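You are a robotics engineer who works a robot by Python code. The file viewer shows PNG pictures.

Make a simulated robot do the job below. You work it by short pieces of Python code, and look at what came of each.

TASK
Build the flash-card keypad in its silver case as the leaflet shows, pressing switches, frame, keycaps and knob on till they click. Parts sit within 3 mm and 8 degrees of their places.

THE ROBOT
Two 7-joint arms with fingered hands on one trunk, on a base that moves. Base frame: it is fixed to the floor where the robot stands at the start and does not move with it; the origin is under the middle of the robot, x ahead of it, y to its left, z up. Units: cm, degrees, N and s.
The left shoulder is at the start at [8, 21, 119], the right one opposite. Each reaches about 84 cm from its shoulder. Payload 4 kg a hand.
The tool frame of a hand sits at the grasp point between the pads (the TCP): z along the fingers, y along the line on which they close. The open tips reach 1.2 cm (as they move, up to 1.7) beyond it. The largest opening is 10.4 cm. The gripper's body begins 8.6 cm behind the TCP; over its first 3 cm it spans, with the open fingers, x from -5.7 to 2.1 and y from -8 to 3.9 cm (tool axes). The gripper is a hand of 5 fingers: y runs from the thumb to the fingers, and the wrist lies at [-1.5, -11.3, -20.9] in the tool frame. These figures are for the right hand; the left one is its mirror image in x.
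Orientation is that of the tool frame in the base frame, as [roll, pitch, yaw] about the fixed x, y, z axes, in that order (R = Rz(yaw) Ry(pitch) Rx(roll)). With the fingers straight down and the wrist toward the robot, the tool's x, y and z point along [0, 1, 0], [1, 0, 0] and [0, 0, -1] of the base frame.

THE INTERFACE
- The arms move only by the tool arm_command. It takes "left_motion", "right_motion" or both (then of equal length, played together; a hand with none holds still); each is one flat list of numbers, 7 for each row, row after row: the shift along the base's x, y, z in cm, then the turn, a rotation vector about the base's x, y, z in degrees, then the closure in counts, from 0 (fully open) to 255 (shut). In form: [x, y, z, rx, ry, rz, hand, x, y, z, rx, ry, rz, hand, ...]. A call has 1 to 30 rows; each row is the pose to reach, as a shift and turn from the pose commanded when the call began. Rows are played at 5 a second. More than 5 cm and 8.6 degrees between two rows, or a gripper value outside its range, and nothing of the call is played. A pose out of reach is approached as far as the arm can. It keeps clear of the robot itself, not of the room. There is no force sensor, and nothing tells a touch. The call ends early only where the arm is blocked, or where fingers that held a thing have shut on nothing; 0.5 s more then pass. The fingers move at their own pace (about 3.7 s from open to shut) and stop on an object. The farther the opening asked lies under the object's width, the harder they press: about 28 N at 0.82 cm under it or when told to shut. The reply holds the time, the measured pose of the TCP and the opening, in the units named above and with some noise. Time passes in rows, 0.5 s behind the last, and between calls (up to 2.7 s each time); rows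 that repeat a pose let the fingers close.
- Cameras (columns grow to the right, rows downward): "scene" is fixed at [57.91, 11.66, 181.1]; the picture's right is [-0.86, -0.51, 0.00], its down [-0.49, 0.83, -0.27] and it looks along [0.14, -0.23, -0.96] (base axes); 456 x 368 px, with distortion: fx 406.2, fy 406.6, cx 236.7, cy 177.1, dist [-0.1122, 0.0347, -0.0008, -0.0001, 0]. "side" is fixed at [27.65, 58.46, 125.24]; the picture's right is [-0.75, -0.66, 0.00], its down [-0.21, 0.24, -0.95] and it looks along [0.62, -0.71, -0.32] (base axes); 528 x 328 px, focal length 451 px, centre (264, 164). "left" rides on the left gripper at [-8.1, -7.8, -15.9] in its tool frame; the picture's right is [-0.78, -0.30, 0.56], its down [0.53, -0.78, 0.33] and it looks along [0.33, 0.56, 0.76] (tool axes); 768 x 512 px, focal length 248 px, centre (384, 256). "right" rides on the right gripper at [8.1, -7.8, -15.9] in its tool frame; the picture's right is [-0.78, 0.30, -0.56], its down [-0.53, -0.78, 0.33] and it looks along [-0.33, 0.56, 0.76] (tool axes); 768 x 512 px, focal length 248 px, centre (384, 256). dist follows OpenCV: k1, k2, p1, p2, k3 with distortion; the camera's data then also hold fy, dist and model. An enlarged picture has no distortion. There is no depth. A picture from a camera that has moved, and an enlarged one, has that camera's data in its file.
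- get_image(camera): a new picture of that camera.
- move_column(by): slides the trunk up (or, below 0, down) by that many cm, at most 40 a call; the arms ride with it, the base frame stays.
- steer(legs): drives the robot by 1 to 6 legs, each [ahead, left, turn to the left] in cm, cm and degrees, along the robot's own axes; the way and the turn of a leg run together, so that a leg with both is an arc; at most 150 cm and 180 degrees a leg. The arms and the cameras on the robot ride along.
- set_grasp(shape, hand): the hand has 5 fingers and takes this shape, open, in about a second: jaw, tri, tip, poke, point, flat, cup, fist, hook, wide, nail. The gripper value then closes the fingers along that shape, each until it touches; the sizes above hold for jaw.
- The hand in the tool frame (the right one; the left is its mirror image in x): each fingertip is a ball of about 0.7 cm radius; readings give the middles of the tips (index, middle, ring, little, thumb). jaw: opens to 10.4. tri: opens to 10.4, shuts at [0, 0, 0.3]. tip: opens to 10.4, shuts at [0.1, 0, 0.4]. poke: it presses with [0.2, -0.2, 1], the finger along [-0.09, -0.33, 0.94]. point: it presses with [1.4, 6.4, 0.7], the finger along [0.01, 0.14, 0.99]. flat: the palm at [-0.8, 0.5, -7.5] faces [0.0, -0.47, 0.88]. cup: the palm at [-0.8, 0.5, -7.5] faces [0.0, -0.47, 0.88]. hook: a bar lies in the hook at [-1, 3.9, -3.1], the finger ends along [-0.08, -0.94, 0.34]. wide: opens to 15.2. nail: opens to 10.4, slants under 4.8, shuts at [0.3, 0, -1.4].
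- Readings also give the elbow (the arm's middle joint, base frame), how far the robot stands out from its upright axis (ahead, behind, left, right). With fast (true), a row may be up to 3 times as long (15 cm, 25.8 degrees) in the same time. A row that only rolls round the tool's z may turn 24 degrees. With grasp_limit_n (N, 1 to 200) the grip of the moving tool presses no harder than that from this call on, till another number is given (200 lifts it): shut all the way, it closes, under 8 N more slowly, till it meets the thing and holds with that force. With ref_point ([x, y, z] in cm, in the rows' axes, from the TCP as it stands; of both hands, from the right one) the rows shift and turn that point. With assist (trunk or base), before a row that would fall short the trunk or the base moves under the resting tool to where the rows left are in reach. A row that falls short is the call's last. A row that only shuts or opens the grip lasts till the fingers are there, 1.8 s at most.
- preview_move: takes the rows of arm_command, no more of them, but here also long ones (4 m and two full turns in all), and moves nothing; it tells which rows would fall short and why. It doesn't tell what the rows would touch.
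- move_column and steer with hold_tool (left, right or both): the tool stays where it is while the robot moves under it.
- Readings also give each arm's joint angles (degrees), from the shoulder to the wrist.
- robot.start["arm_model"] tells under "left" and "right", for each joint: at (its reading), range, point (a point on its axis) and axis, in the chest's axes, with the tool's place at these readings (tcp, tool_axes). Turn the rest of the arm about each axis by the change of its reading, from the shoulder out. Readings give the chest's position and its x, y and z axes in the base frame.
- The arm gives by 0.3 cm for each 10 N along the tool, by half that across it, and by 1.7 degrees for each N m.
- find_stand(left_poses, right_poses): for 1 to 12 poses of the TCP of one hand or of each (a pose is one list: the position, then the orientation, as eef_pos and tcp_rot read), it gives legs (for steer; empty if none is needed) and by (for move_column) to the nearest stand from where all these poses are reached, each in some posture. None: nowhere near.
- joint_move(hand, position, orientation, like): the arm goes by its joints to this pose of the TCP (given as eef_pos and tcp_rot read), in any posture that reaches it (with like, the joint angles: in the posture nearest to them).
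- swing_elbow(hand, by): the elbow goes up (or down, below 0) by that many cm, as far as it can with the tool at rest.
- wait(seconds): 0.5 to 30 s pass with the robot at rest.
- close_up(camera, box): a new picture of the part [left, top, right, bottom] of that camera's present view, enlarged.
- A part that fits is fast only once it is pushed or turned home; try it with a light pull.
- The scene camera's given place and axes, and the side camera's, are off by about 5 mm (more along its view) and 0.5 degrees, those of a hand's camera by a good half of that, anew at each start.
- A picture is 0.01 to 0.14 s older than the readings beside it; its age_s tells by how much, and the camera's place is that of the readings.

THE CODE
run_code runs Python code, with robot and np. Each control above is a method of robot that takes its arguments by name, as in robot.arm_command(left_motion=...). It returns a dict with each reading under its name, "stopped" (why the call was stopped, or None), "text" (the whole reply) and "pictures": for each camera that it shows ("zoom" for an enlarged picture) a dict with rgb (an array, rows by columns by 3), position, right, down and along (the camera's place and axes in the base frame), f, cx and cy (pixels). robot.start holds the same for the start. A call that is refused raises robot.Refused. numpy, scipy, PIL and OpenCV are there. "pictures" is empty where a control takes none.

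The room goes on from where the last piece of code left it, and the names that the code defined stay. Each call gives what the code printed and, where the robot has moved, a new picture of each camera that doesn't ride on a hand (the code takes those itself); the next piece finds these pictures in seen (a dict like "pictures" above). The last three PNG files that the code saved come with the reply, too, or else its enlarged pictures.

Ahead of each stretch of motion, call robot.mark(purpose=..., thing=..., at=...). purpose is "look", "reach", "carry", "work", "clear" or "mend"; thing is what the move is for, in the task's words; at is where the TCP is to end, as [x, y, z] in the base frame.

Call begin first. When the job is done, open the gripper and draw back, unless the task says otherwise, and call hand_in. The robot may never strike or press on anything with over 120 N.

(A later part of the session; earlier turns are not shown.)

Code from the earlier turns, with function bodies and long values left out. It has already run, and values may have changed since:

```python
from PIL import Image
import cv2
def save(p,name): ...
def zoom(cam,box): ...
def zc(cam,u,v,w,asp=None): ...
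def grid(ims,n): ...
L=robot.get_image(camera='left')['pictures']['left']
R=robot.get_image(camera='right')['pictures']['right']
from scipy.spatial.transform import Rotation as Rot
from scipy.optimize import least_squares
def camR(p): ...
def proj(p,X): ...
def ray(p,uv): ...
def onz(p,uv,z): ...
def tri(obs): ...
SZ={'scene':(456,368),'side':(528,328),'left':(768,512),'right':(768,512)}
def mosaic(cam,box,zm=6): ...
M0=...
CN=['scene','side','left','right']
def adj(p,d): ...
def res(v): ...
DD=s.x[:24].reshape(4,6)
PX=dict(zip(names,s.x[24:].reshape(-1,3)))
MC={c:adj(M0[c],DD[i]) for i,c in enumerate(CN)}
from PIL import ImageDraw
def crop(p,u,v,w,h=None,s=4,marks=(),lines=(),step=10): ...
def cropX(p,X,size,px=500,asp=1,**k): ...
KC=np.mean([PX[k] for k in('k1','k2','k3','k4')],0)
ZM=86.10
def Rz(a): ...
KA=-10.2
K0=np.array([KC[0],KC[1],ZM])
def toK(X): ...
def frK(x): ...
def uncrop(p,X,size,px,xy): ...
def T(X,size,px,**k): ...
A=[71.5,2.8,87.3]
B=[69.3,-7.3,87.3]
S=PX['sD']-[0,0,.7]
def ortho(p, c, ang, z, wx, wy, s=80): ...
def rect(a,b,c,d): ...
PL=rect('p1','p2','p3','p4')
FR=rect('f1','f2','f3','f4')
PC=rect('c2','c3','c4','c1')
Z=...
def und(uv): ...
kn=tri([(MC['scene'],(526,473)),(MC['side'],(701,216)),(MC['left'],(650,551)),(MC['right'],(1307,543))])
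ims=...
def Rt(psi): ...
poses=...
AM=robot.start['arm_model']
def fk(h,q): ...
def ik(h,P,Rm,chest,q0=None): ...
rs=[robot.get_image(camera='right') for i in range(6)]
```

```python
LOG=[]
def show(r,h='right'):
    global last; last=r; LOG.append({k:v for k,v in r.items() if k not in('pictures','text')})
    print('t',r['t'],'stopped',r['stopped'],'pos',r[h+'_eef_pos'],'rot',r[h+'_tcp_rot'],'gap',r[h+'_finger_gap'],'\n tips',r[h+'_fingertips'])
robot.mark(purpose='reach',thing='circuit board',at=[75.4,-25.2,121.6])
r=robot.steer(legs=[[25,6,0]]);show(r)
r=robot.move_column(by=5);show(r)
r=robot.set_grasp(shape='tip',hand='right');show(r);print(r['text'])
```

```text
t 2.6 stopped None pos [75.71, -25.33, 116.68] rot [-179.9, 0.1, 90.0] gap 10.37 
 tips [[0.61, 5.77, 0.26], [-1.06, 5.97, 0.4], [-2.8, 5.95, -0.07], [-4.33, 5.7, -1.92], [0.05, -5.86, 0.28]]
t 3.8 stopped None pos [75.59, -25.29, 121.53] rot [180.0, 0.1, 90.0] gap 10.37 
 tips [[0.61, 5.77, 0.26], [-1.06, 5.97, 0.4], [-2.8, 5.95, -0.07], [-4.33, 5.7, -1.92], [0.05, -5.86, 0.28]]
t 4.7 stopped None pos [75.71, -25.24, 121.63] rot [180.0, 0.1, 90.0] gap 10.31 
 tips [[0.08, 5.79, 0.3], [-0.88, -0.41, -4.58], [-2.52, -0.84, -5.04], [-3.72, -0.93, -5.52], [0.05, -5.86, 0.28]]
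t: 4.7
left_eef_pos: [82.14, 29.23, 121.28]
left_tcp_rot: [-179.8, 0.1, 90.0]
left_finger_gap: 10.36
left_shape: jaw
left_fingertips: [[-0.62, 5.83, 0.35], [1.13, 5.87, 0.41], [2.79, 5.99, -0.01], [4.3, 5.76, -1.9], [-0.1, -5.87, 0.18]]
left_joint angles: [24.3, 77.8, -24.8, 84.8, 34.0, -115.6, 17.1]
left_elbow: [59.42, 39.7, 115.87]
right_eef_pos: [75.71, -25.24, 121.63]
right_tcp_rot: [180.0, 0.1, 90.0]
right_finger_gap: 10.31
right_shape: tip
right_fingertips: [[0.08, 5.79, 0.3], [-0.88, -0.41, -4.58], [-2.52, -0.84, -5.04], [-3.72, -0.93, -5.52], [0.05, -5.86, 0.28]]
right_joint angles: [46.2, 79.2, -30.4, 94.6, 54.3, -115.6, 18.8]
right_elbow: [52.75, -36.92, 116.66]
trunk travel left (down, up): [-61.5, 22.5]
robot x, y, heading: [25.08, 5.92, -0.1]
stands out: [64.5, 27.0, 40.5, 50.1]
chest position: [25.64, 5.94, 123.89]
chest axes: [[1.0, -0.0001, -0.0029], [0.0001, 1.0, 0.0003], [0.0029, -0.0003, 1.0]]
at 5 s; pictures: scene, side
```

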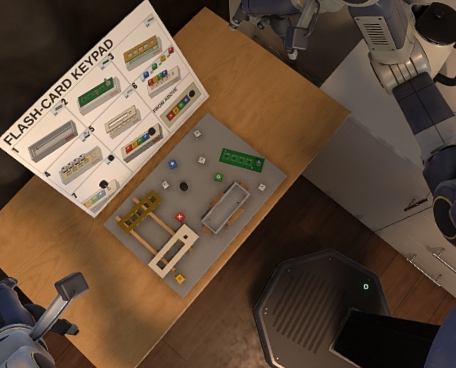

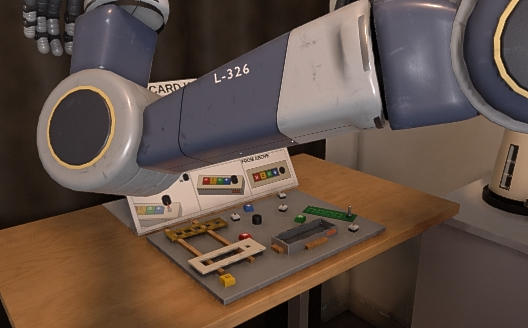

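```python
def campose():
    p=robot.get_image(camera='right')['pictures']['right'];return p
p=campose()
for rr,pp in((robot.start,R),(last,p)):
    Rm=Rot.from_euler('xyz',rr['right_tcp_rot'],degrees=True).as_matrix();print((pp['position']-rr['right_eef_pos'])@Rm,(camR(pp)@Rm*100).ravel())
CMD=dict(p=np.array([75.67,-25.28,121.59]),R=Rot.from_euler('xyz',[180,0.1,90],degrees=True).as_matrix(),g=0.)
def g2c(gap): return float(np.clip(255*(1-gap/10.4),0,255))
def play(poses,preview=False,**k):
    rows=[]
    for P,Rm,g in poses:
        rows+=[*(np.asarray(P)-CMD['p']),*np.degrees(Rot.from_matrix(Rm@CMD['R'].T).as_rotvec()),g]
    rows=[float(x) for x in rows]
    if preview: return robot.preview_move(right_motion=rows)['text']
    r=robot.arm_command(right_motion=rows,**k)
    CMD.update(p=np.array(poses[-1][0],float),R=poses[-1][1],g=poses[-1][2])
    show(r);print(' cmd',CMD['p'],Rot.from_matrix(CMD['R']).as_euler('xyz',degrees=True),round(CMD['g'],1))
    if r['stopped']: print(r['text'])
    return r
def path(pts,R1=None,g1=None,v=4.0,w=7.0,start=None,rs=(0,1),gs=(0,1),nmin=2,rnd=1.5):
    """smooth rows through via points; turn during the fraction rs of the way, grip during gs"""
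    p0,R0,g0=start or (CMD['p'],CMD['R'],CMD['g'])
    R1=R0 if R1 is None else R1; g1=g0 if g1 is None else g1
    W=[np.array(p0,float)]+[np.array(q,float) for q in pts];C=[W[0]]
    for i in range(1,len(W)-1):
        a,b,c=W[i-1],W[i],W[i+1];la,lc=np.linalg.norm(a-b),np.linalg.norm(c-b)
        s=b+(a-b)/la*min(rnd,la/2);e=b+(c-b)/lc*min(rnd,lc/2)
        C+=[(1-t)**2*s+2*t*(1-t)*b+t*t*e for t in np.linspace(0,1,9)]
    C=np.array(C+[W[-1]]);sl=np.r_[0,np.cumsum(np.linalg.norm(np.diff(C,axis=0),axis=1)+1e-9)]
    rv=Rot.from_matrix(R1@R0.T).as_rotvec()
    for n in range(nmin,80):
        t=np.arange(n+1)/n;u=0.75*(t*t*(3-2*t))+0.25*t
        f=np.clip((u-rs[0])/(rs[1]-rs[0]),0,1);fg=np.clip((t-gs[0])/(gs[1]-gs[0]),0,1)
        if np.diff(u).max()*sl[-1]<=v and np.diff(f).max()*np.degrees(np.linalg.norm(rv))<=w and np.diff(fg).max()*abs(g1-g0)<=14: break
    return [(np.array([np.interp(u[i]*sl[-1],sl,C[:,j]) for j in range(3)]),Rot.from_rotvec(rv*f[i]).as_matrix()@R0,g0+(g1-g0)*fg[i]) for i in range(1,n+1)]
tgt=np.r_[PX['shaft'][:2],91.2]
ps=path([tgt+[0,0,5],tgt],Rt(14.3),g2c(2.2),rnd=4)
print(len(ps),play(ps,preview=True))
```

```text
[  7.97  -7.83 -16.04] [-77.73  29.67 -55.47 -53.45 -77.65  33.37 -33.17  55.59  76.22]
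[  8.01  -7.69 -15.93] [-77.79  29.61 -55.42 -53.38 -77.67  33.44 -33.15  55.6   76.23]
15 every row is in reach
right fingertips at the last pose, as now bent (base frame): [[74.4, -14.2, 91.0], [68.7, -16.7, 95.9], [68.7, -18.3, 96.3], [68.9, -19.5, 96.9], [63.1, -17.1, 91.1]]
at 5 s; pictures: scene, side
```

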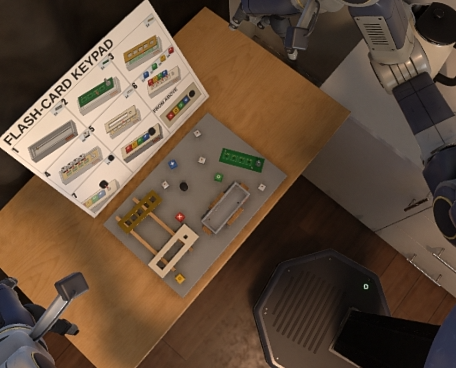

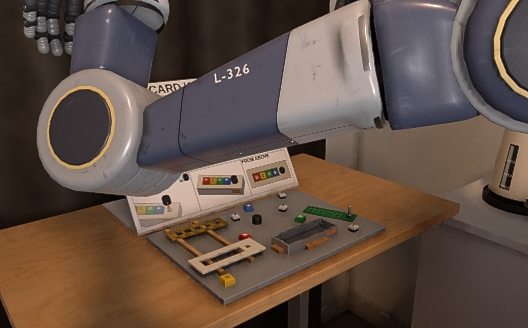

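```python
CAMLOG=[(dict(CMD),last,{k:v for k,v in p.items() if k!='rgb'})]
robot.mark(purpose='reach',thing='circuit board',at=[69.0,-15.8,88.5])
play(ps);print(last['right_elbow'],last['right_joint angles'],last['chest position'])
def hand(box=(240,150,500,380)):
    p=mosaic('right',list(box));CAMLOG.append((dict(CMD),last,{k:v for k,v in p.items() if k!='rgb'}));return p
def fixed(cam,X,w=None):
    p0=M0[cam];uv=proj(MC[cam],X);n=(uv-[p0['cx'],p0['cy']])/p0['f']
    if cam=='side': u,v=n*451+[264,164]
    else:
        r2=n@n;u,v=n*(1-0.1122*r2+0.0347*r2*r2)*406.4+[236.7,177.1]
    z=zc(cam,u,v,w or SZ[cam][0]/6);z['cam']=cam;return adj(z,DD[CN.index(cam)])
H1=hand((190,110,500,380));S1=fixed('side',PX['shaft']+[0,0,1])
save(H1,'a.png');save(crop(S1,264,164,528,328,s=2,step=20),'b.png')
```

```text
t 8.9 stopped None pos [68.63, -15.77, 91.25] rot [-179.9, -0.3, 104.3] gap 2.13 
 tips [[-0.02, 1.79, 0.43], [-0.78, -0.43, -4.64], [-2.54, -0.71, -5.53], [-3.73, -0.74, -6.22], [0.0, -1.92, 0.28]]
 cmd [ 69.01 -15.76  91.2 ] [180.    0.  104.3] 201.1
[33.95, -33.83, 100.43] [81.8, 38.3, -91.2, 117.4, 33.8, -74.2, 12.4] [25.47, 5.97, 123.92]
at 9 s; pictures: scene, side, a.png, b.png
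```

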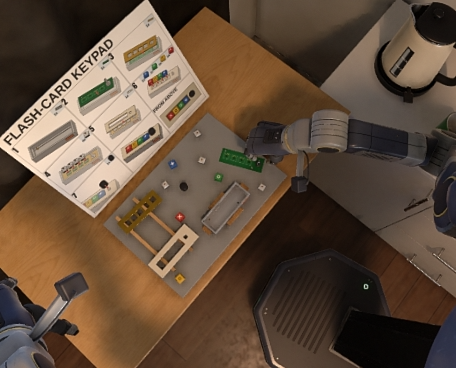

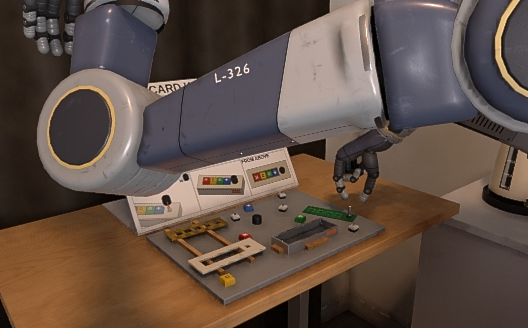

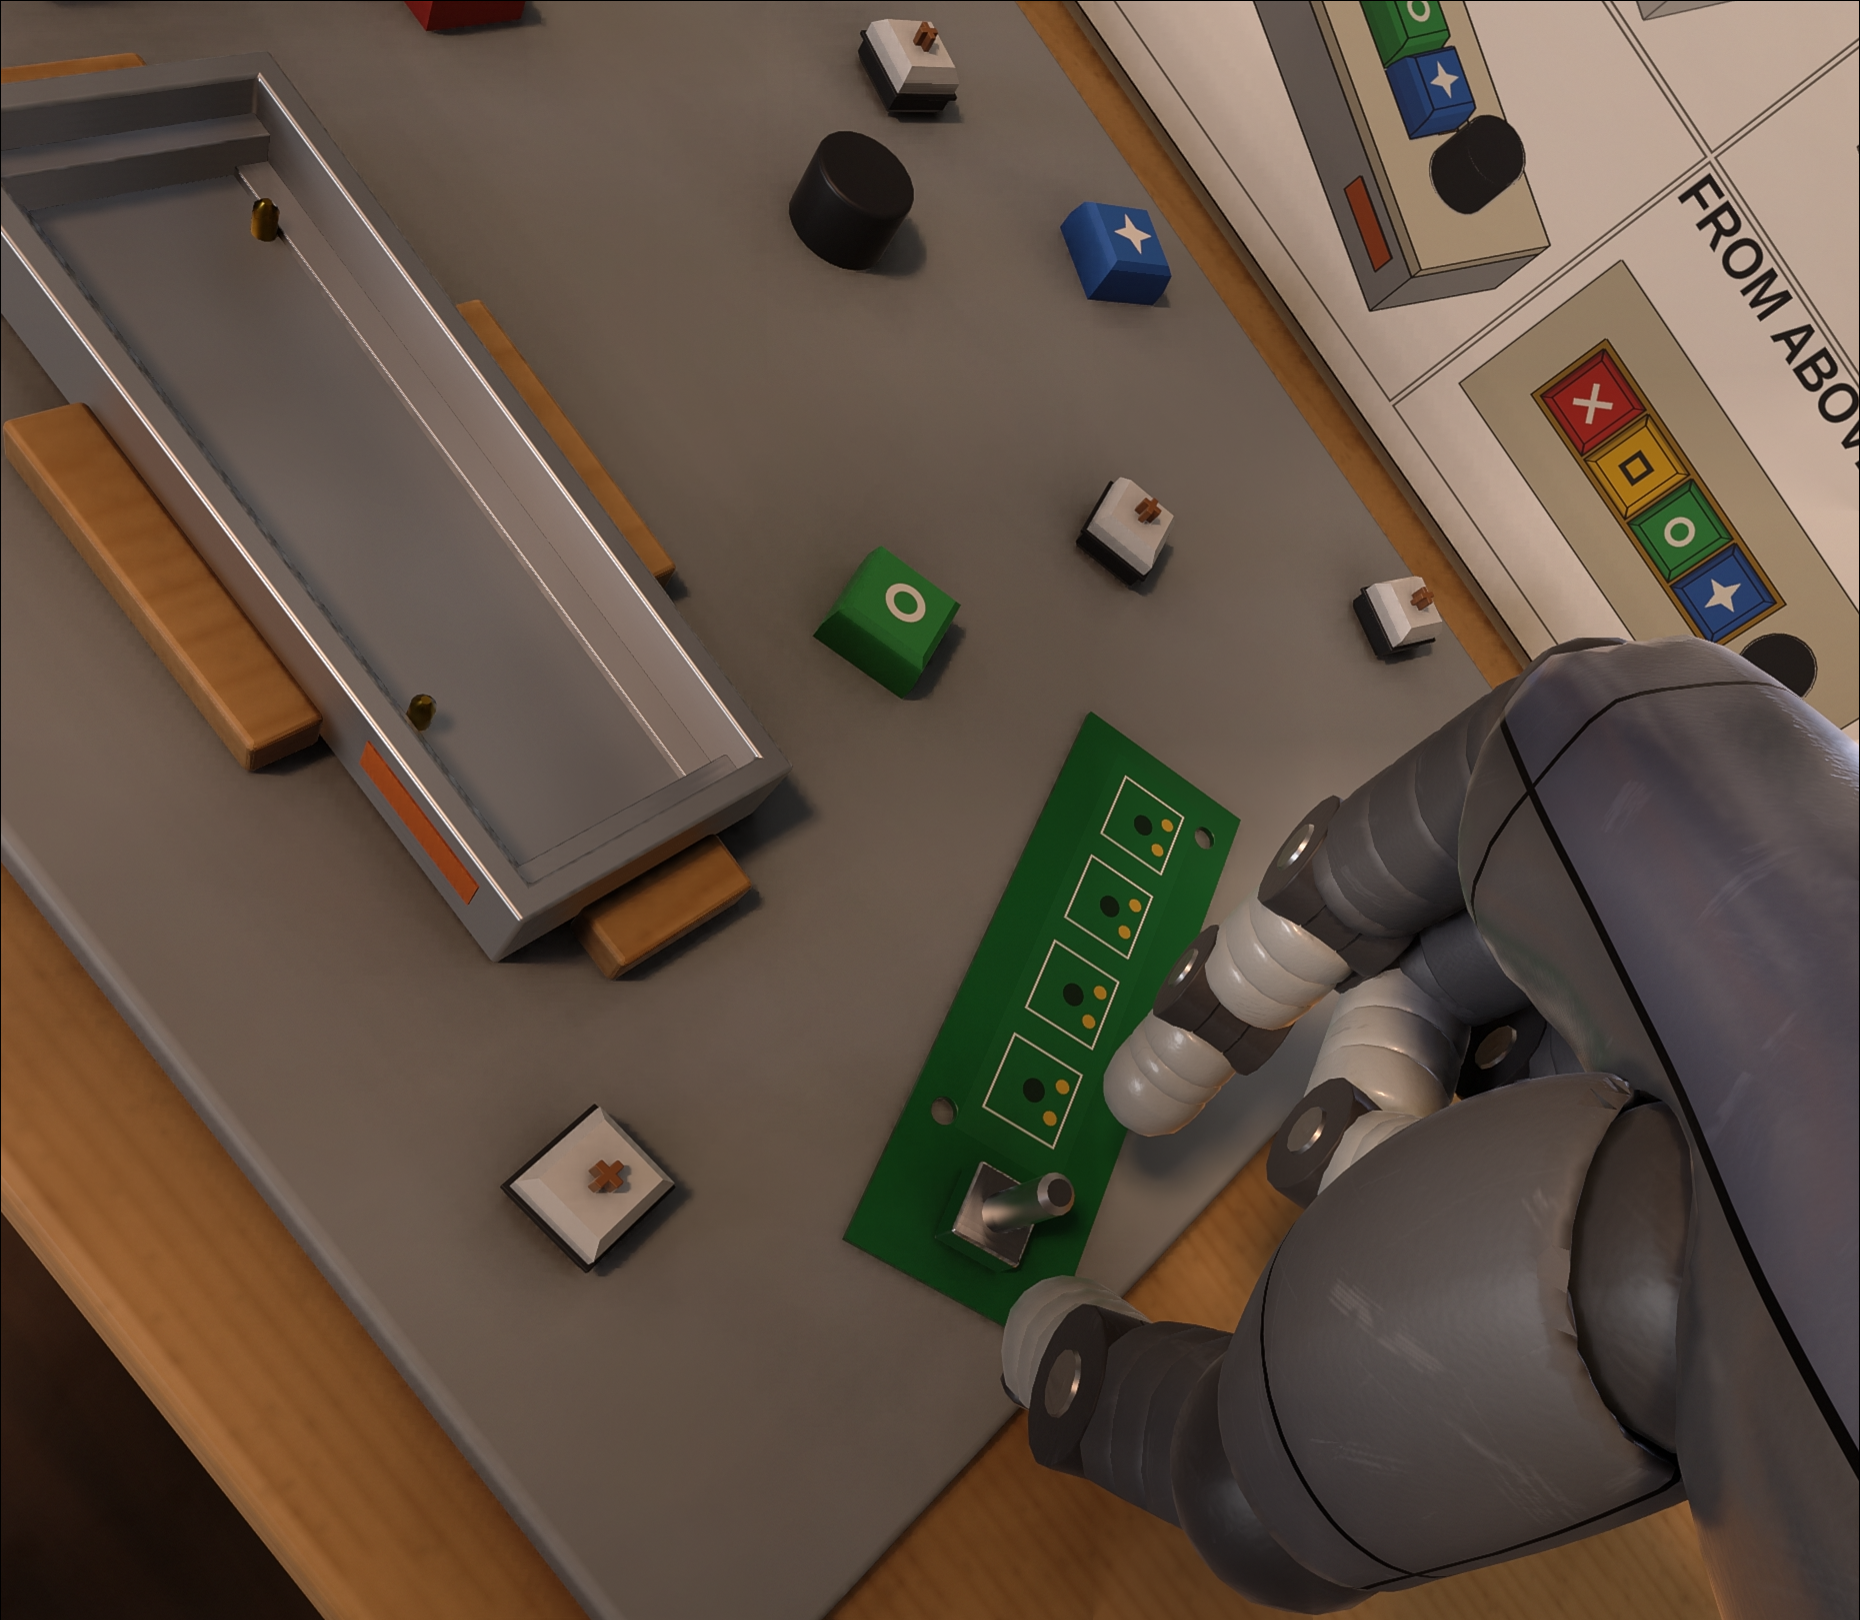

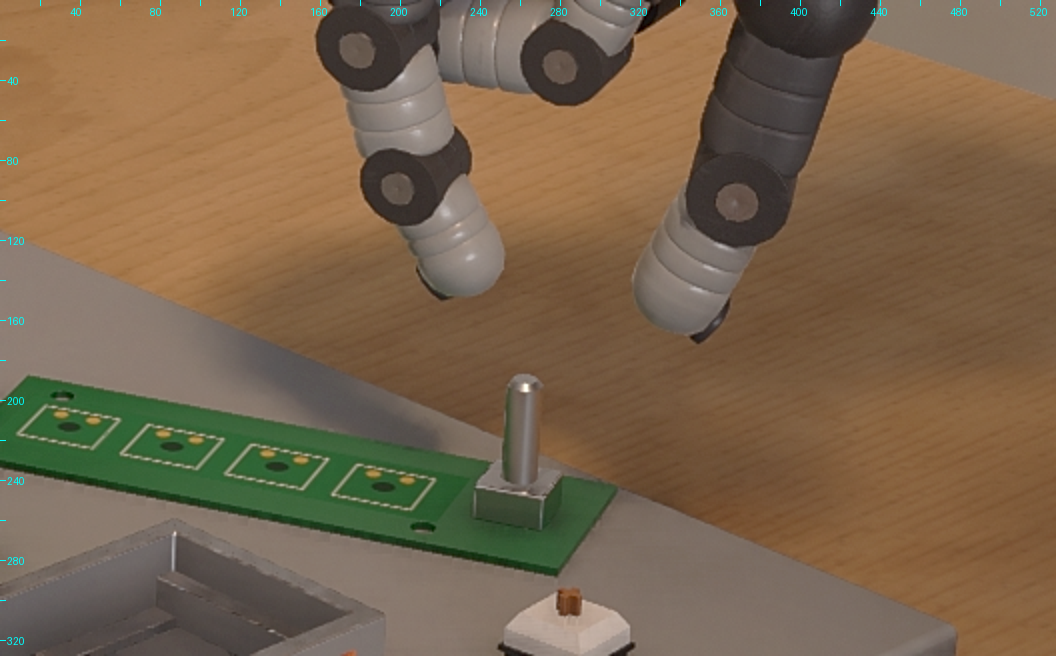

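```python
O1=dict(pad1=(1143,825),pad2=(1109.5,906),pad3=(1073,994),pad4=(1033.5,1090),hA=(1204.5,837),hB=(944.5,1110.5),c1=(1241,820),c3=(843,1238),c4=(1091,712),shaft=(1055,1193),green=(905.5,602.5),blue=(1133,235),k1=(792,764),k2=(521,922),k4=(267,51),sA=(1427,596),sB=(1152,508),sC=(929,31),sD=(610,1174),knob=(865,175))
def pnp(p,Xs,uvs):
    s=least_squares(lambda d:(proj(adj(p,d),Xs)-uvs).ravel(),np.zeros(6),loss='soft_l1');return adj(p,s.x),s.x,s.fun.reshape(-1,2)
H1c,d,e=pnp(H1,np.array([PX[n] for n in O1]),np.array(list(O1.values())));print(d,dict(zip(O1,np.linalg.norm(e,axis=1).round(1))))
print('index',tri([(H1c,(1153,1085)),(S1,(230.5,127.5))]),'thumb',tri([(H1c,(1072,1347)),(S1,(340.5,143))]))
Rm=Rot.from_euler('xyz',last['right_tcp_rot'],degrees=True).as_matrix()
tips=np.array(last['right_fingertips'])[[0,4]]@Rm.T+last['right_eef_pos'];print(tips)
print((H1['position']-last['right_eef_pos'])@Rm,(camR(H1)@Rm*100).ravel())
print(proj(H1c,tips),proj(H1,tips),proj(S1,tips))
print('radii',np.array([21,24])*((tips-S1['position'])@S1['along'])/S1['f'])
```

```text
[ 0.15  0.19 -0.31  0.04 -0.12  0.33] {'pad1': np.float64(0.3), 'pad2': np.float64(0.4), 'pad3': np.float64(0.6), 'pad4': np.float64(0.2), 'hA': np.float64(0.8), 'hB': np.float64(0.5), 'c1': np.float64(1.4), 'c3': np.float64(3.3), 'c4': np.float64(0.3), 'shaft': np.float64(1.0), 'green': np.float64(0.3), 'blue': np.float64(1.2), 'k1': np.float64(3.6), 'k2': np.float64(3.1), 'k4': np.float64(1.7), 'sA': np.float64(1.9), 'sB': np.float64(1.3), 'sC': np.float64(0.8), 'sD': np.float64(1.6), 'knob': np.float64(3.3)}
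index (array([ 70.06, -15.3 ,  90.79]), [0.01939306529367326, 0.019393065293685497]) thumb (array([ 66.54, -16.33,  90.86]), [0.003853895535720818, 0.0038538955357270647])
[[ 70.37 -15.35  90.82]
 [ 66.77 -16.24  90.97]]
[  7.94  -7.64 -16.06] [-77.61  29.77 -55.59 -53.55 -77.67  33.16 -33.31  55.5   76.23]
[[1167.92 1069.86]
 [1081.57 1325.93]] [[1151.03 1050.52]
 [1065.16 1300.79]] [[223.86 124.55]
 [333.4  138.94]]
radii [0.7  0.79]
at 9 s; pictures: none, as the robot has not moved
```

```python
def Rx(a): return Rot.from_euler('x',a,degrees=True).as_matrix()
def Ry(a): return Rot.from_euler('y',a,degrees=True).as_matrix()
tw=np.array([tri([(H1c,(1153,1085)),(S1,(230.5,127.5))])[0],tri([(H1c,(1072,1347)),(S1,(340.5,143))])[0]])
# rotation camera(given)->tool, averaged
Rct=Rot.from_matrix([camR(c)@Rot.from_euler('xyz',r['right_tcp_rot'],degrees=True).as_matrix() for _,r,c in CAMLOG]).mean().as_matrix()
Rtool=camR(H1).T@Rct
tcpW=(tw-np.array(last['right_fingertips'])[[0,4]]@Rtool.T).mean(0)
CT_R=camR(H1c)@Rtool; CT_p=camR(H1c)@(tcpW-H1c['position'])
WO=np.array([-0.15,0,-0.05]); MNT_p=camR(H1)@(H1c['position']-H1['position']-WO); MNT_R=camR(H1c)@camR(H1).T
def camW(p):
    q=dict(p);q['position']=p['position']+WO+camR(p).T@MNT_p;q['right'],q['down'],q['along']=MNT_R@camR(p);return q
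def toolW(c=None):
    c=c or camW(campose());return c['position']+camR(c).T@CT_p,camR(c).T@CT_R
def cmdfor(P,Rm,c=None):
    """commanded pose that should bring the tool to P,Rm in the measured frame"""
    p,r=toolW(c);return np.asarray(P)+CMD['p']-p,CMD['R']@r.T@Rm
def eul(Rm): return Rot.from_matrix(Rm).as_euler('xyz',degrees=True)
print(toolW()[0],eul(toolW()[1]))
Rg=Rt(14.3)@Rx(-4.5);Pg=np.r_[PX['shaft'][:2],ZM+2.12]-Rg@[0,-0.02,0.36]
P,Rc=cmdfor(Pg,Rg)
play(path([P+[0,0,1.2],P],Rc,v=1.2))
H=camW(hand((300,220,450,380)));S=fixed('side',PX['shaft'])
print(toolW(H)[0],Pg,eul(toolW(H)[1]),eul(Rg))
def tipsW(c=None):
    p,r=toolW(c);return np.array(last['right_fingertips'])@r.T+p
mk=[PX['shaft'],PX['pad4'],PX['hB'],*tipsW(H)[[0,4]]]
save(grid([cropX(H,PX['shaft']-[0,0,.6],7,600,marks=mk),cropX(S,PX['shaft']-[0,0,.6],7,600,marks=mk)],2),'a.png')
```

```text
[ 68.37 -15.79  91.18] [-179.85   -0.22  104.33]
t 10.0 stopped None pos [69.43, -15.69, 88.75] rot [175.5, 0.1, 104.3] gap 2.13 
 tips [[-0.02, 1.79, 0.43], [-0.78, -0.43, -4.64], [-2.54, -0.71, -5.53], [-3.73, -0.74, -6.22], [0.0, -1.92, 0.28]]
 cmd [ 69.65 -15.73  88.6 ] [175.35   0.22 104.27] 201.1
[ 69.01 -15.68  88.56] [ 69.01 -15.76  88.58] [175.49   0.17 104.2 ] [175.5   0.  104.3]
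at 10 s; pictures: scene, side, a.png
```

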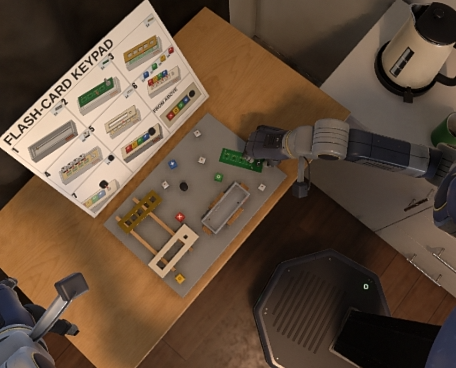

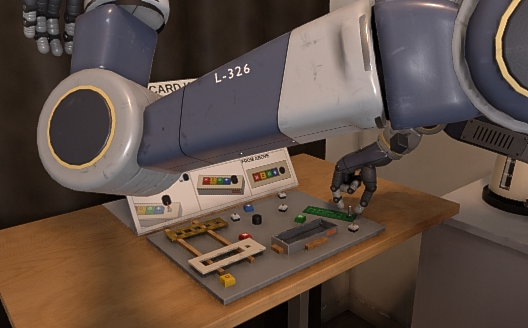

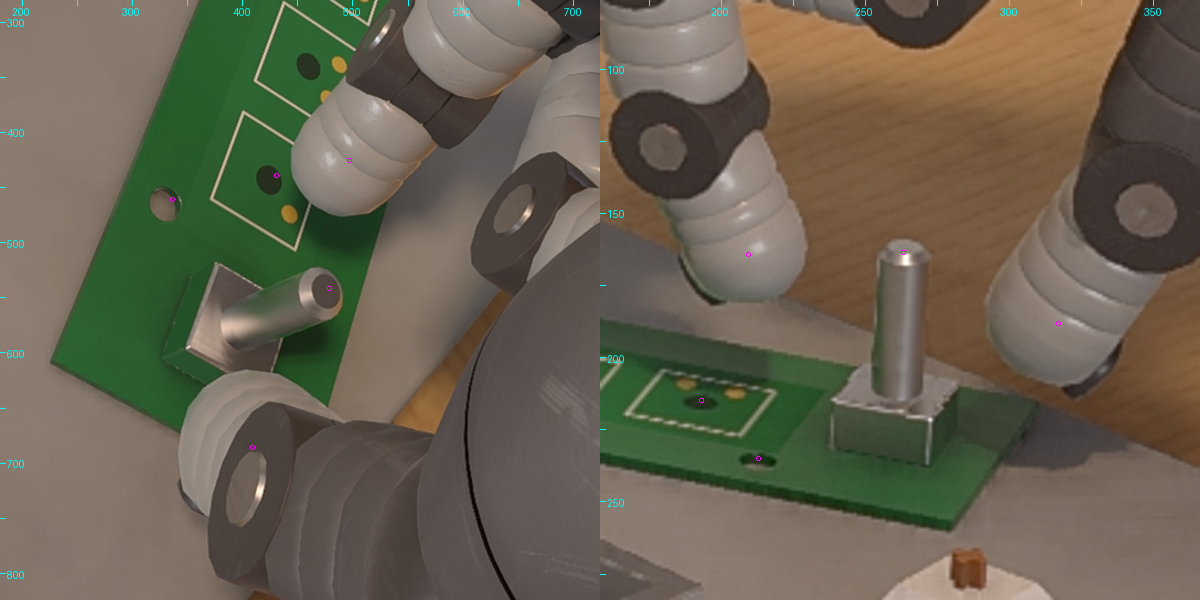

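```python
def grip(g,n=1,**k): return play([(CMD['p'],CMD['R'],g)]*n,**k)
grip(255,2,grasp_limit_n=10)
Ha=camW(hand((300,220,450,380)));Sa=fixed('side',PX['shaft'])
if last['right_finger_gap']>0.2:
    robot.mark(purpose='carry',thing='circuit board',at=[69.5,-6.4,89.2])
    play(path([CMD['p']+[0,0,2.4]],v=0.8))
H=camW(hand((300,190,450,380)));S=fixed('side',PX['pad3']+[0,0,2.5])
save(grid([cropX(Ha,PX['shaft']-[0,0,.6],6,500,marks=mk[:3]),cropX(Sa,PX['shaft']-[0,0,.6],6,500,marks=mk[:3])],2),'a.png')
save(grid([H,crop(S,264,164,528,328,s=1.8,step=20)],2),'b.png')
```

```text
t 11.9 stopped None pos [69.44, -15.67, 88.77] rot [175.5, 0.1, 104.2] gap 0.21 
 tips [[0.07, 0.67, 0.38], [-0.78, -0.3, -5.54], [-2.51, -0.78, -6.23], [-3.6, -0.65, -6.84], [-0.05, -0.91, 0.26]]
 cmd [ 69.65 -15.73  88.6 ] [175.35   0.22 104.27] 255
t 13.2 stopped None pos [69.46, -15.54, 91.17] rot [175.5, 0.1, 104.3] gap 0.25 
 tips [[0.07, 0.67, 0.38], [-0.84, -0.31, -5.77], [-2.5, -0.52, -6.33], [-3.58, -0.53, -6.76], [0.03, -0.9, 0.09]]
 cmd [ 69.65 -15.73  91.  ] [175.35   0.22 104.27] 255.0
at 13 s; pictures: scene, side, a.png, b.png
```

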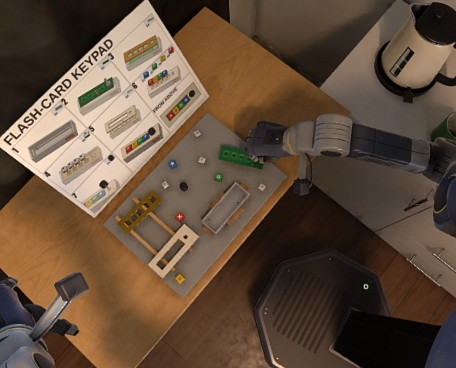

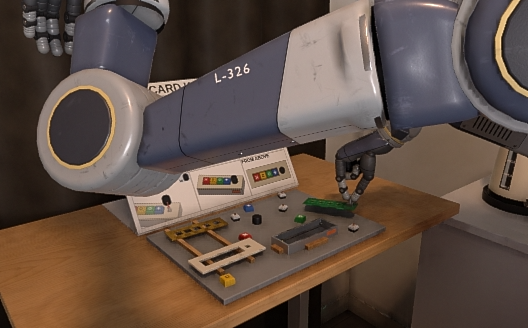

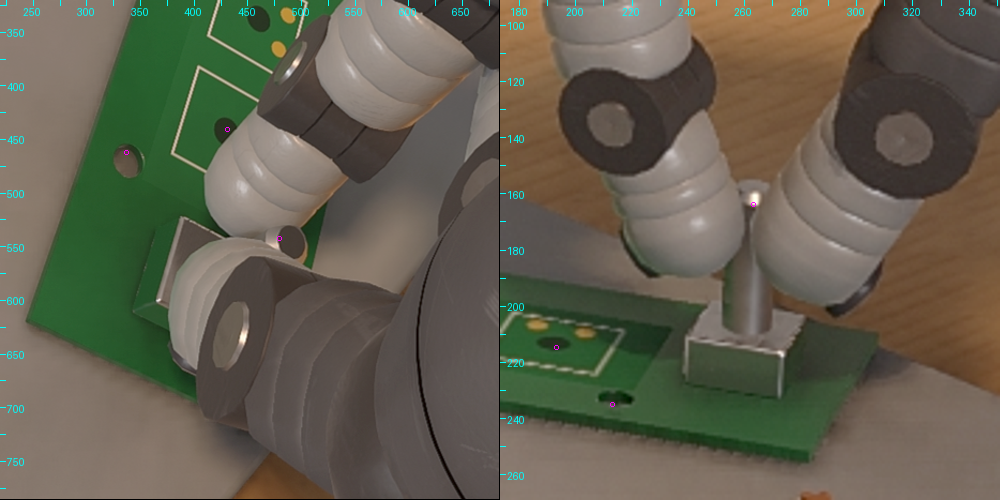

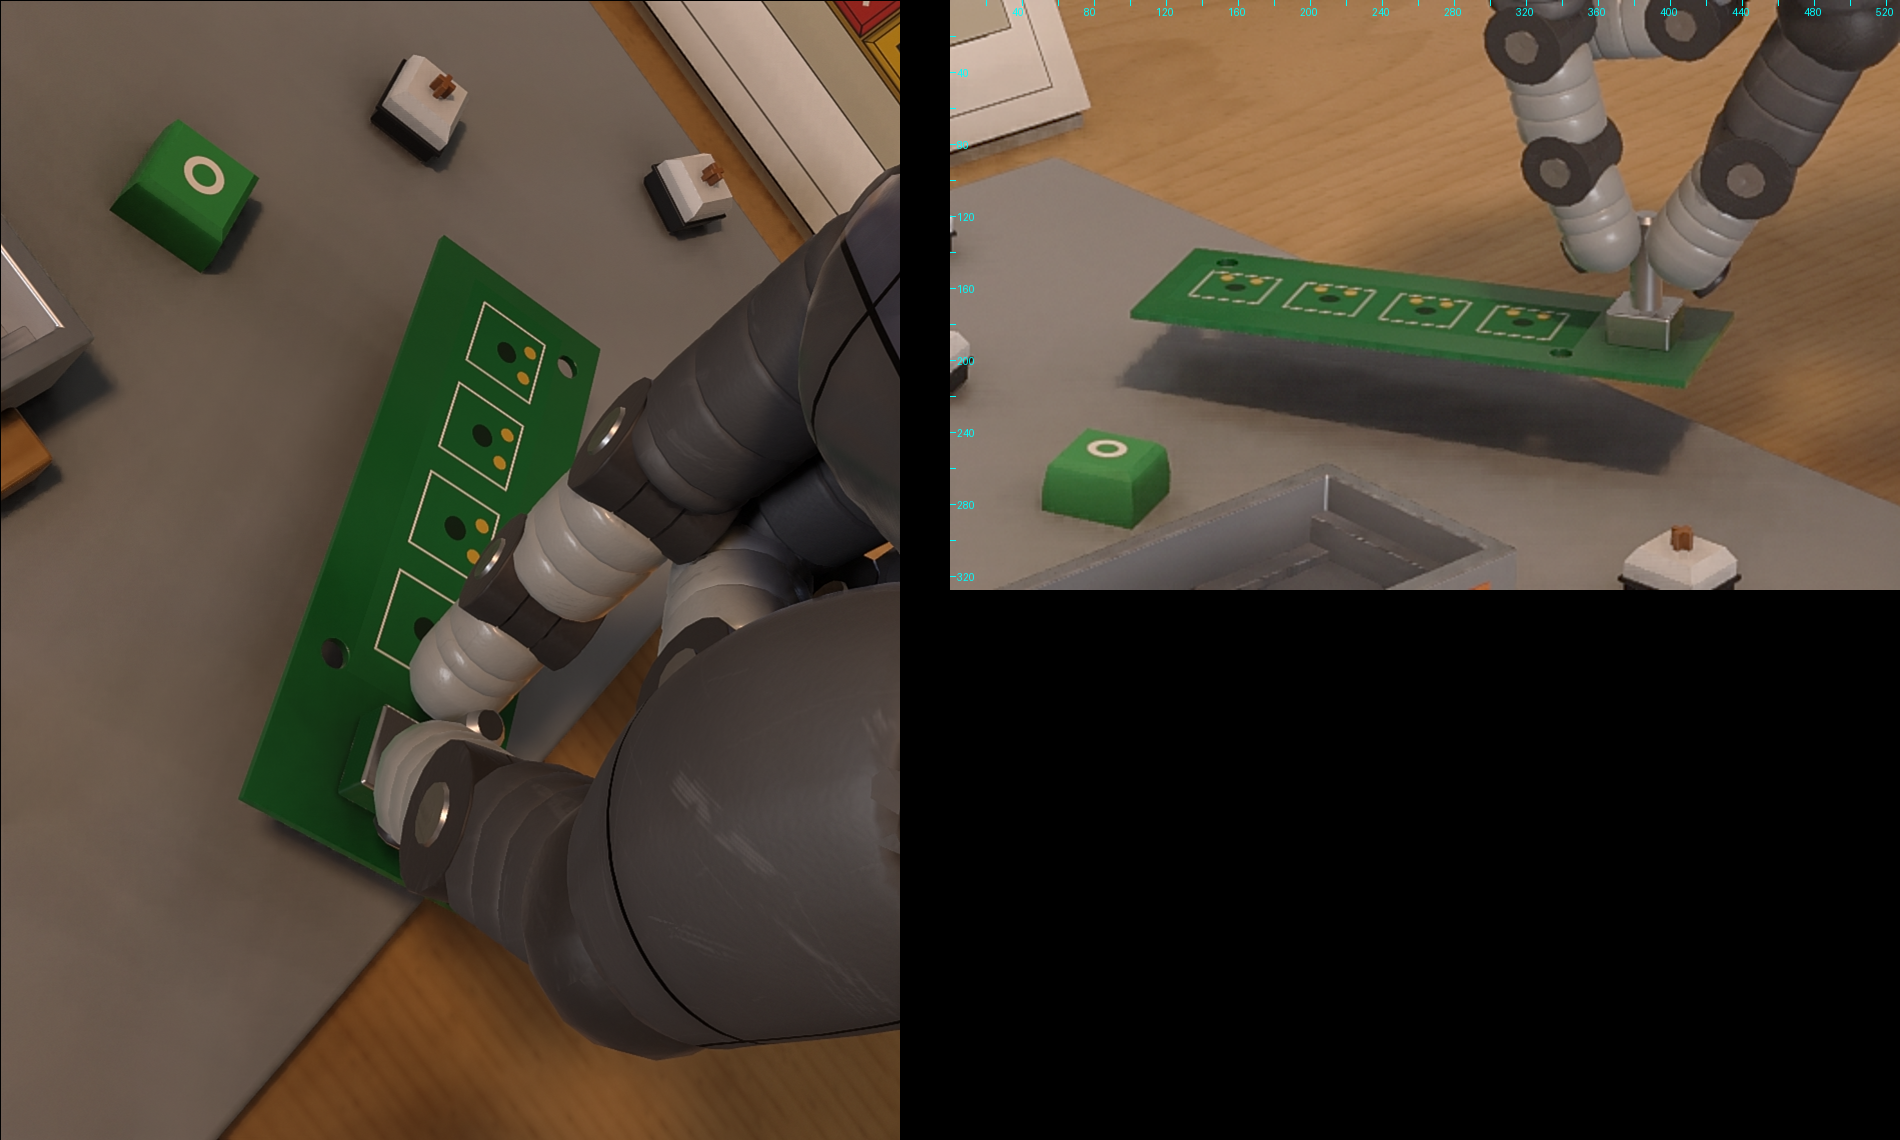

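```python
PCBM=dict(pad1=(0,3.9,.17),pad2=(0,1.995,.17),pad3=(0,.09,.17),pad4=(0,-1.815,.17),hA=(1.26,4.5,.16),hB=(-1.26,-2.9,.16),c1=(1.83,5.37,.16),c2=(1.83,-5.37,.16),c3=(-1.83,-5.37,.16),c4=(-1.83,5.37,.16),shaft=(0,-4.13,2.53))
def xf(pose,x): return np.asarray(x,float)@pose[1].T+pose[0]
def dpose(pose,d): return (pose[0]+d[:3],Rot.from_rotvec(np.radians(d[3:6])).as_matrix()@pose[1])
def fitpts(model,views,pose0):
    def f(d):
        ps=dpose(pose0,d);return np.concatenate([(proj(p,xf(ps,[model[n] for n in o]))-np.array(list(o.values()))).ravel() for p,o in views])
    s=least_squares(f,np.zeros(6),loss='soft_l1');print(' rms',np.sqrt(np.mean(s.fun**2)).round(2));return dpose(pose0,s.x)
def pnp(p,Xs,uvs,sp=0.1,sr=0.15):
    s=least_squares(lambda d:np.r_[(proj(adj(p,d),Xs)-uvs).ravel(),d[:3]/sp,d[3:]/sr],np.zeros(6),loss='soft_l1');print(' cam corr',s.x,np.abs(s.fun[:-6]).max().round(1));return adj(p,s.x)
Hc=pnp(H,np.array([PX[n] for n in('green','sB','sA','k1')]),np.array([(204,175),(447,84),(717,171),(92,339)]))
oh=dict(pad1=(506.5,352),pad2=(482,435.5),pad3=(455,527.5),hA=(567,366),hB=(335,653),c4=(443,235),c1=(601,349),c3=(242,797),shaft=(489,724))
os_={k:((u-950)/1.8,v/1.8) for k,(u,v) in dict(pad1=(1236,287),pad2=(1330,298.5),pad3=(1425,310.5),pad4=(1523,322),hA=(1227,262),hB=(1561,353),c1=(1196,248),c2=(1734,311),c3=(1686,379),c4=(1131,311),shaft=(1647,214)).items()}
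pcb=fitpts(PCBM,[(Hc,oh),(S,os_)],(PC[0]+[0,0,2],Rz(PC[1])))
print(pcb[0],eul(pcb[1]),xf(pcb,[PCBM[k] for k in('c1','c2','c3','c4')])[:,2]-ZM)
tl=toolW(Hc);print(tl[0],eul(tl[1]));print('tips in pcb frame',(tipsW(Hc)[[0,4]]-pcb[0])@pcb[1]-[0,-4.13,0])
```

```text
cam corr [ 0.02  0.01 -0.07  0.04  0.11  0.04] 1.3
 rms 0.61
[ 73.   -14.74  88.32] [ -3.12   1.04 -74.58] [2.06 2.64 2.71 2.12]
[ 69.14 -15.66  90.97] [175.54   0.12 104.27]
tips in pcb frame [[-0.24  0.75  2.13]
 [-0.23 -0.85  2.21]]
at 13 s; pictures: none, as the robot has not moved
```

```python
def goal(obj,tgt,tl):
    """commanded pose that takes the held obj (measured with tool pose tl) to tgt"""
    dR=tgt[1]@obj[1].T; p=tgt[0]+dR@(tl[0]-obj[0])
    return CMD['p']+p-tl[0],dR@CMD['R']
def Kpose(x,y,z,rx=0,ry=0,rz=0): return (frK([x,y,z]),Rz(KA)@Rot.from_euler('xyz',[rx,ry,rz],degrees=True).as_matrix())
def inK(ps): return toK(ps[0]),eul(Rz(KA).T@ps[1])
def rel(ps,tl): return (tl[1].T@(ps[0]-tl[0]),tl[1].T@ps[1])
def comp(tl,r): return (tl[0]+tl[1]@r[0],tl[1]@r[1])
held=rel(pcb,tl)
P,Rc=goal(pcb,Kpose(0,0,2.3),tl)
mid=(P+CMD['p'])/2+[0,0,1.4]
play(path([CMD['p']*0.85+P*0.15+[0,0,1.0],mid,CMD['p']*0.15+P*0.85+[0,0,1.0],P],Rc,v=2,w=7))
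print(last['right_elbow'],last['right_joint angles'])
H=camW(hand((310,190,450,390)));S=fixed('side',frK([0,0,2.3]))
def boxl(hx,hy,z,cx=0,cy=0): return np.array([[cx+hx,cy+hy,z],[cx+hx,cy-hy,z],[cx-hx,cy-hy,z],[cx-hx,cy+hy,z],[cx+hx,cy+hy,z]])
save(H,'a.png');save(crop(S,264,164,528,328,s=2,step=20),'b.png')
```

```text
t 14.4 stopped stopped in row 4 (right hand): the held thing left the tool; the commanded pose is now the measured one pos [69.51, -13.63, 92.15] rot [174.9, 0.0, 119.1] gap 0.03 
 tips [[0.22, 0.31, 0.4], [-0.79, -0.48, -5.02], [-2.44, -0.74, -5.86], [-3.56, -0.78, -6.44], [0.0, -0.65, 0.32]]
 cmd [69.83 -6.44 90.85] [172.21   1.2  168.59] 255.0
t: 14.4
left_eef_pos: [82.17, 29.25, 121.26]
left_tcp_rot: [-179.8, 0.1, 90.0]
left_finger_gap: 10.36
left_shape: jaw
left_fingertips: [[-0.62, 5.83, 0.35], [1.13, 5.87, 0.41], [2.79, 5.99, -0.01], [4.3, 5.76, -1.9], [-0.1, -5.87, 0.18]]
left_joint angles: [24.3, 77.8, -24.9, 84.6, 33.9, -115.5, 17.1]
left_elbow: [59.68, 39.72, 115.71]
right_eef_pos: [69.51, -13.63, 92.15]
right_tcp_rot: [174.9, 0.0, 119.1]
right_finger_gap: 0.03
right_shape: tip
right_fingertips: [[0.22, 0.31, 0.4], [-0.79, -0.48, -5.02], [-2.44, -0.74, -5.86], [-3.56, -0.78, -6.44], [0.0, -0.65, 0.32]]
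right_joint angles: [82.6, 41.6, -91.9, 115.4, 46.2, -65.2, -3.0]
right_elbow: [33.86, -35.12, 101.41]
right joints allow a turn about the tool's z of: [90.0, -190.0]
trunk travel left (down, up): [-61.5, 22.5]
robot x, y, heading: [25.08, 5.92, -0.1]
stands out: [64.5, 27.0, 40.5, 48.5]
chest position: [25.5, 5.97, 123.91]
chest axes: [[1.0, -0.0001, -0.0027], [0.0001, 1.0, 0.0002], [0.0027, -0.0002, 1.0]]
stopped in row 4 (right hand): the held thing left the tool; the commanded pose is now the measured one
[33.86, -35.12, 101.41] [82.6, 41.6, -91.9, 115.4, 46.2, -65.2, -3.0]
at 15 s; pictures: scene, side, a.png, b.png
```

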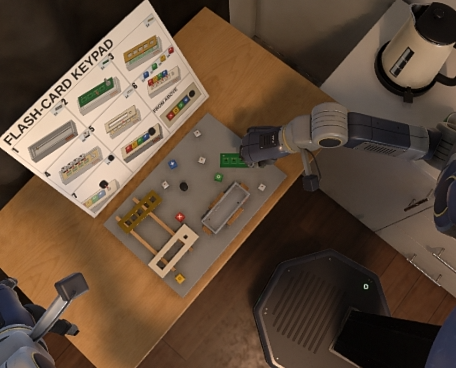

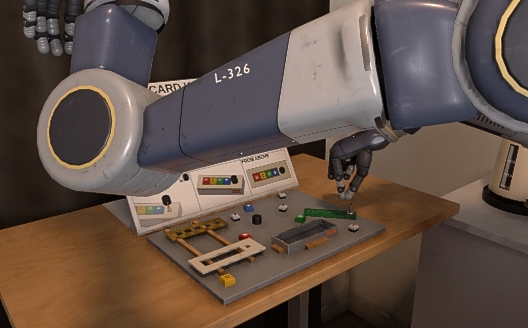

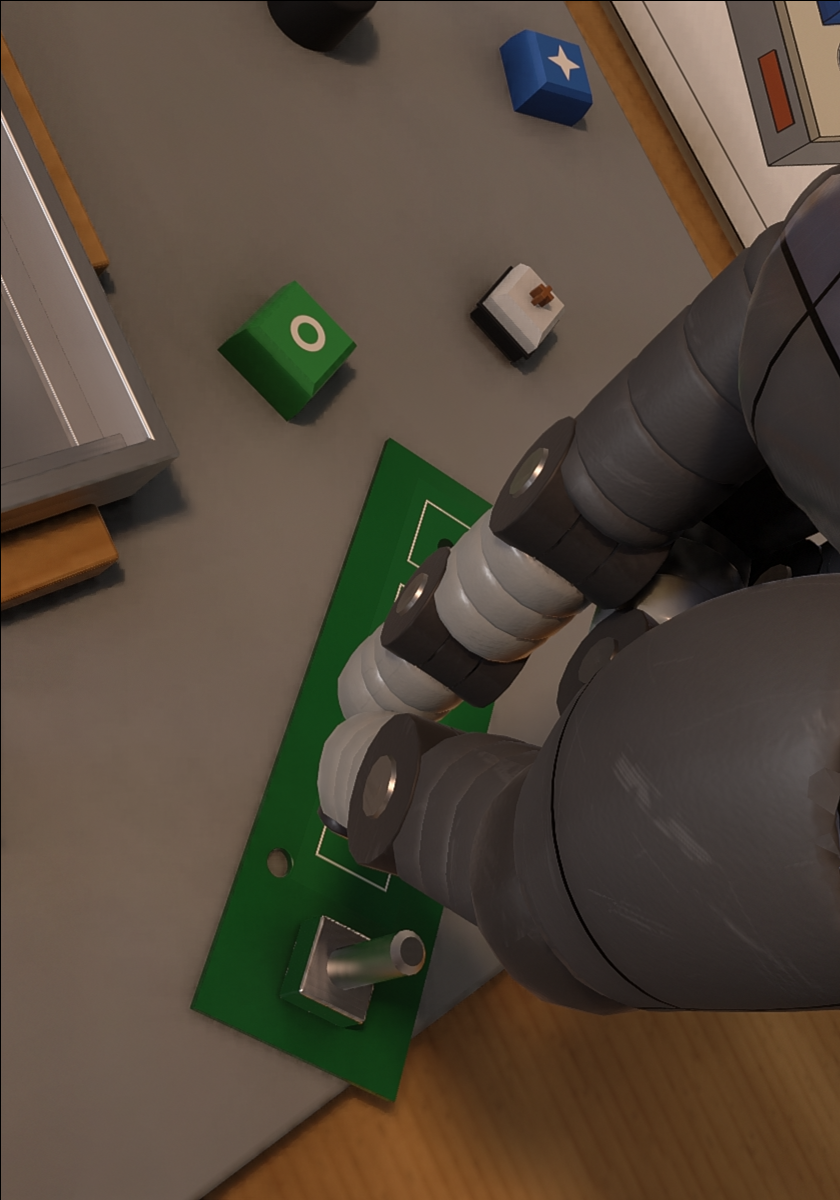

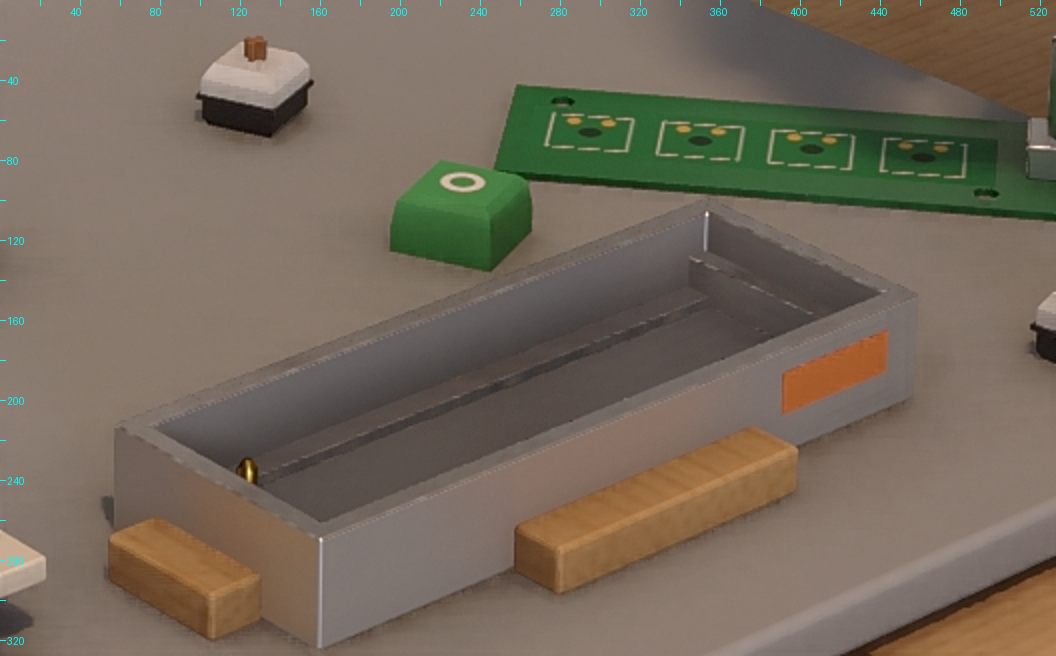

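```python
def resync():
    CMD.update(p=np.array(last['right_eef_pos'],float),R=Rot.from_euler('xyz',last['right_tcp_rot'],degrees=True).as_matrix())
resync()
def play(poses,preview=False,**k):
    rows=[]
    for P,Rm,g in poses:
        rows+=[*(np.asarray(P)-CMD['p']),*np.degrees(Rot.from_matrix(Rm@CMD['R'].T).as_rotvec()),g]
    rows=[float(x) for x in rows]
    if preview: return robot.preview_move(right_motion=rows)['text']
    r=robot.arm_command(right_motion=rows,**k)
    CMD.update(p=np.array(poses[-1][0],float),R=poses[-1][1],g=poses[-1][2])
    show(r)
    if r['stopped']: resync(); raise RuntimeError(r['stopped'])
    return r
def show(r,h='right'):
    global last; last=r; LOG.append({k:v for k,v in r.items() if k not in('pictures','text')});f=r[h+'_fingertips']
    print('t',r['t'],r['stopped'] or '','pos',r[h+'_eef_pos'],r[h+'_tcp_rot'],'cmd',CMD['p'],'gap',r[h+'_finger_gap'],'tips',f[0],f[4],f[1] if r[h+'_shape'] in('tri','jaw') else '')
Hc=pnp(H,np.array([PX[n] for n in('green','sB','blue','k1')]),np.array([(308,333),(545,292),(564,63),(177,455)]))
oh=dict(hB=(280,863),c4=(390,438),c3=(193,1006),c2=(397,1100),shaft=(412,951))
os_={k:(u/2,v/2) for k,(u,v) in dict(pad1=(590,132),pad2=(700,140.5),pad3=(811,149),pad4=(923,157.5),hA=(562,101),hB=(986,192),c1=(517,85)).items()}
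pcb=fitpts(PCBM,[(Hc,oh),(S,os_)],(PC[0],Rz(PC[1]+12)));print(pcb[0],eul(pcb[1]),xf(pcb,PCBM['shaft']))
def circ(p,C,r):
    d=C-p['position'];d/=np.linalg.norm(d);a=np.cross(d,[0,0.1,1]);a/=np.linalg.norm(a);b=np.cross(d,a);t=np.linspace(0,2*np.pi,40)[:,None]
    return C+r*(np.cos(t)*a+np.sin(t)*b)
def tipl(p,c): 
    t=tipsW(c);return [circ(p,t[0],.7),circ(p,t[4],.79)]+([circ(p,t[1],.7)] if last['right_shape'] in('tri','jaw') else [])
X=toolW(Hc)[0];V=[Hc,fixed('side',X),fixed('scene',X)]
save(grid([cropX(p,X,6,500,lines=tipl(p,Hc),marks=[xf(pcb,PCBM[k]) for k in('shaft','hB','pad3')]) for p in V],3),'a.png')
```

```text
cam corr [ 0.11  0.15  0.03  0.06 -0.01  0.04] 0.8
 rms 0.76
[ 72.97 -14.69  86.09] [ -0.12   0.39 -60.27] [ 69.4  -16.76  88.63]
at 15 s; pictures: a.png
```

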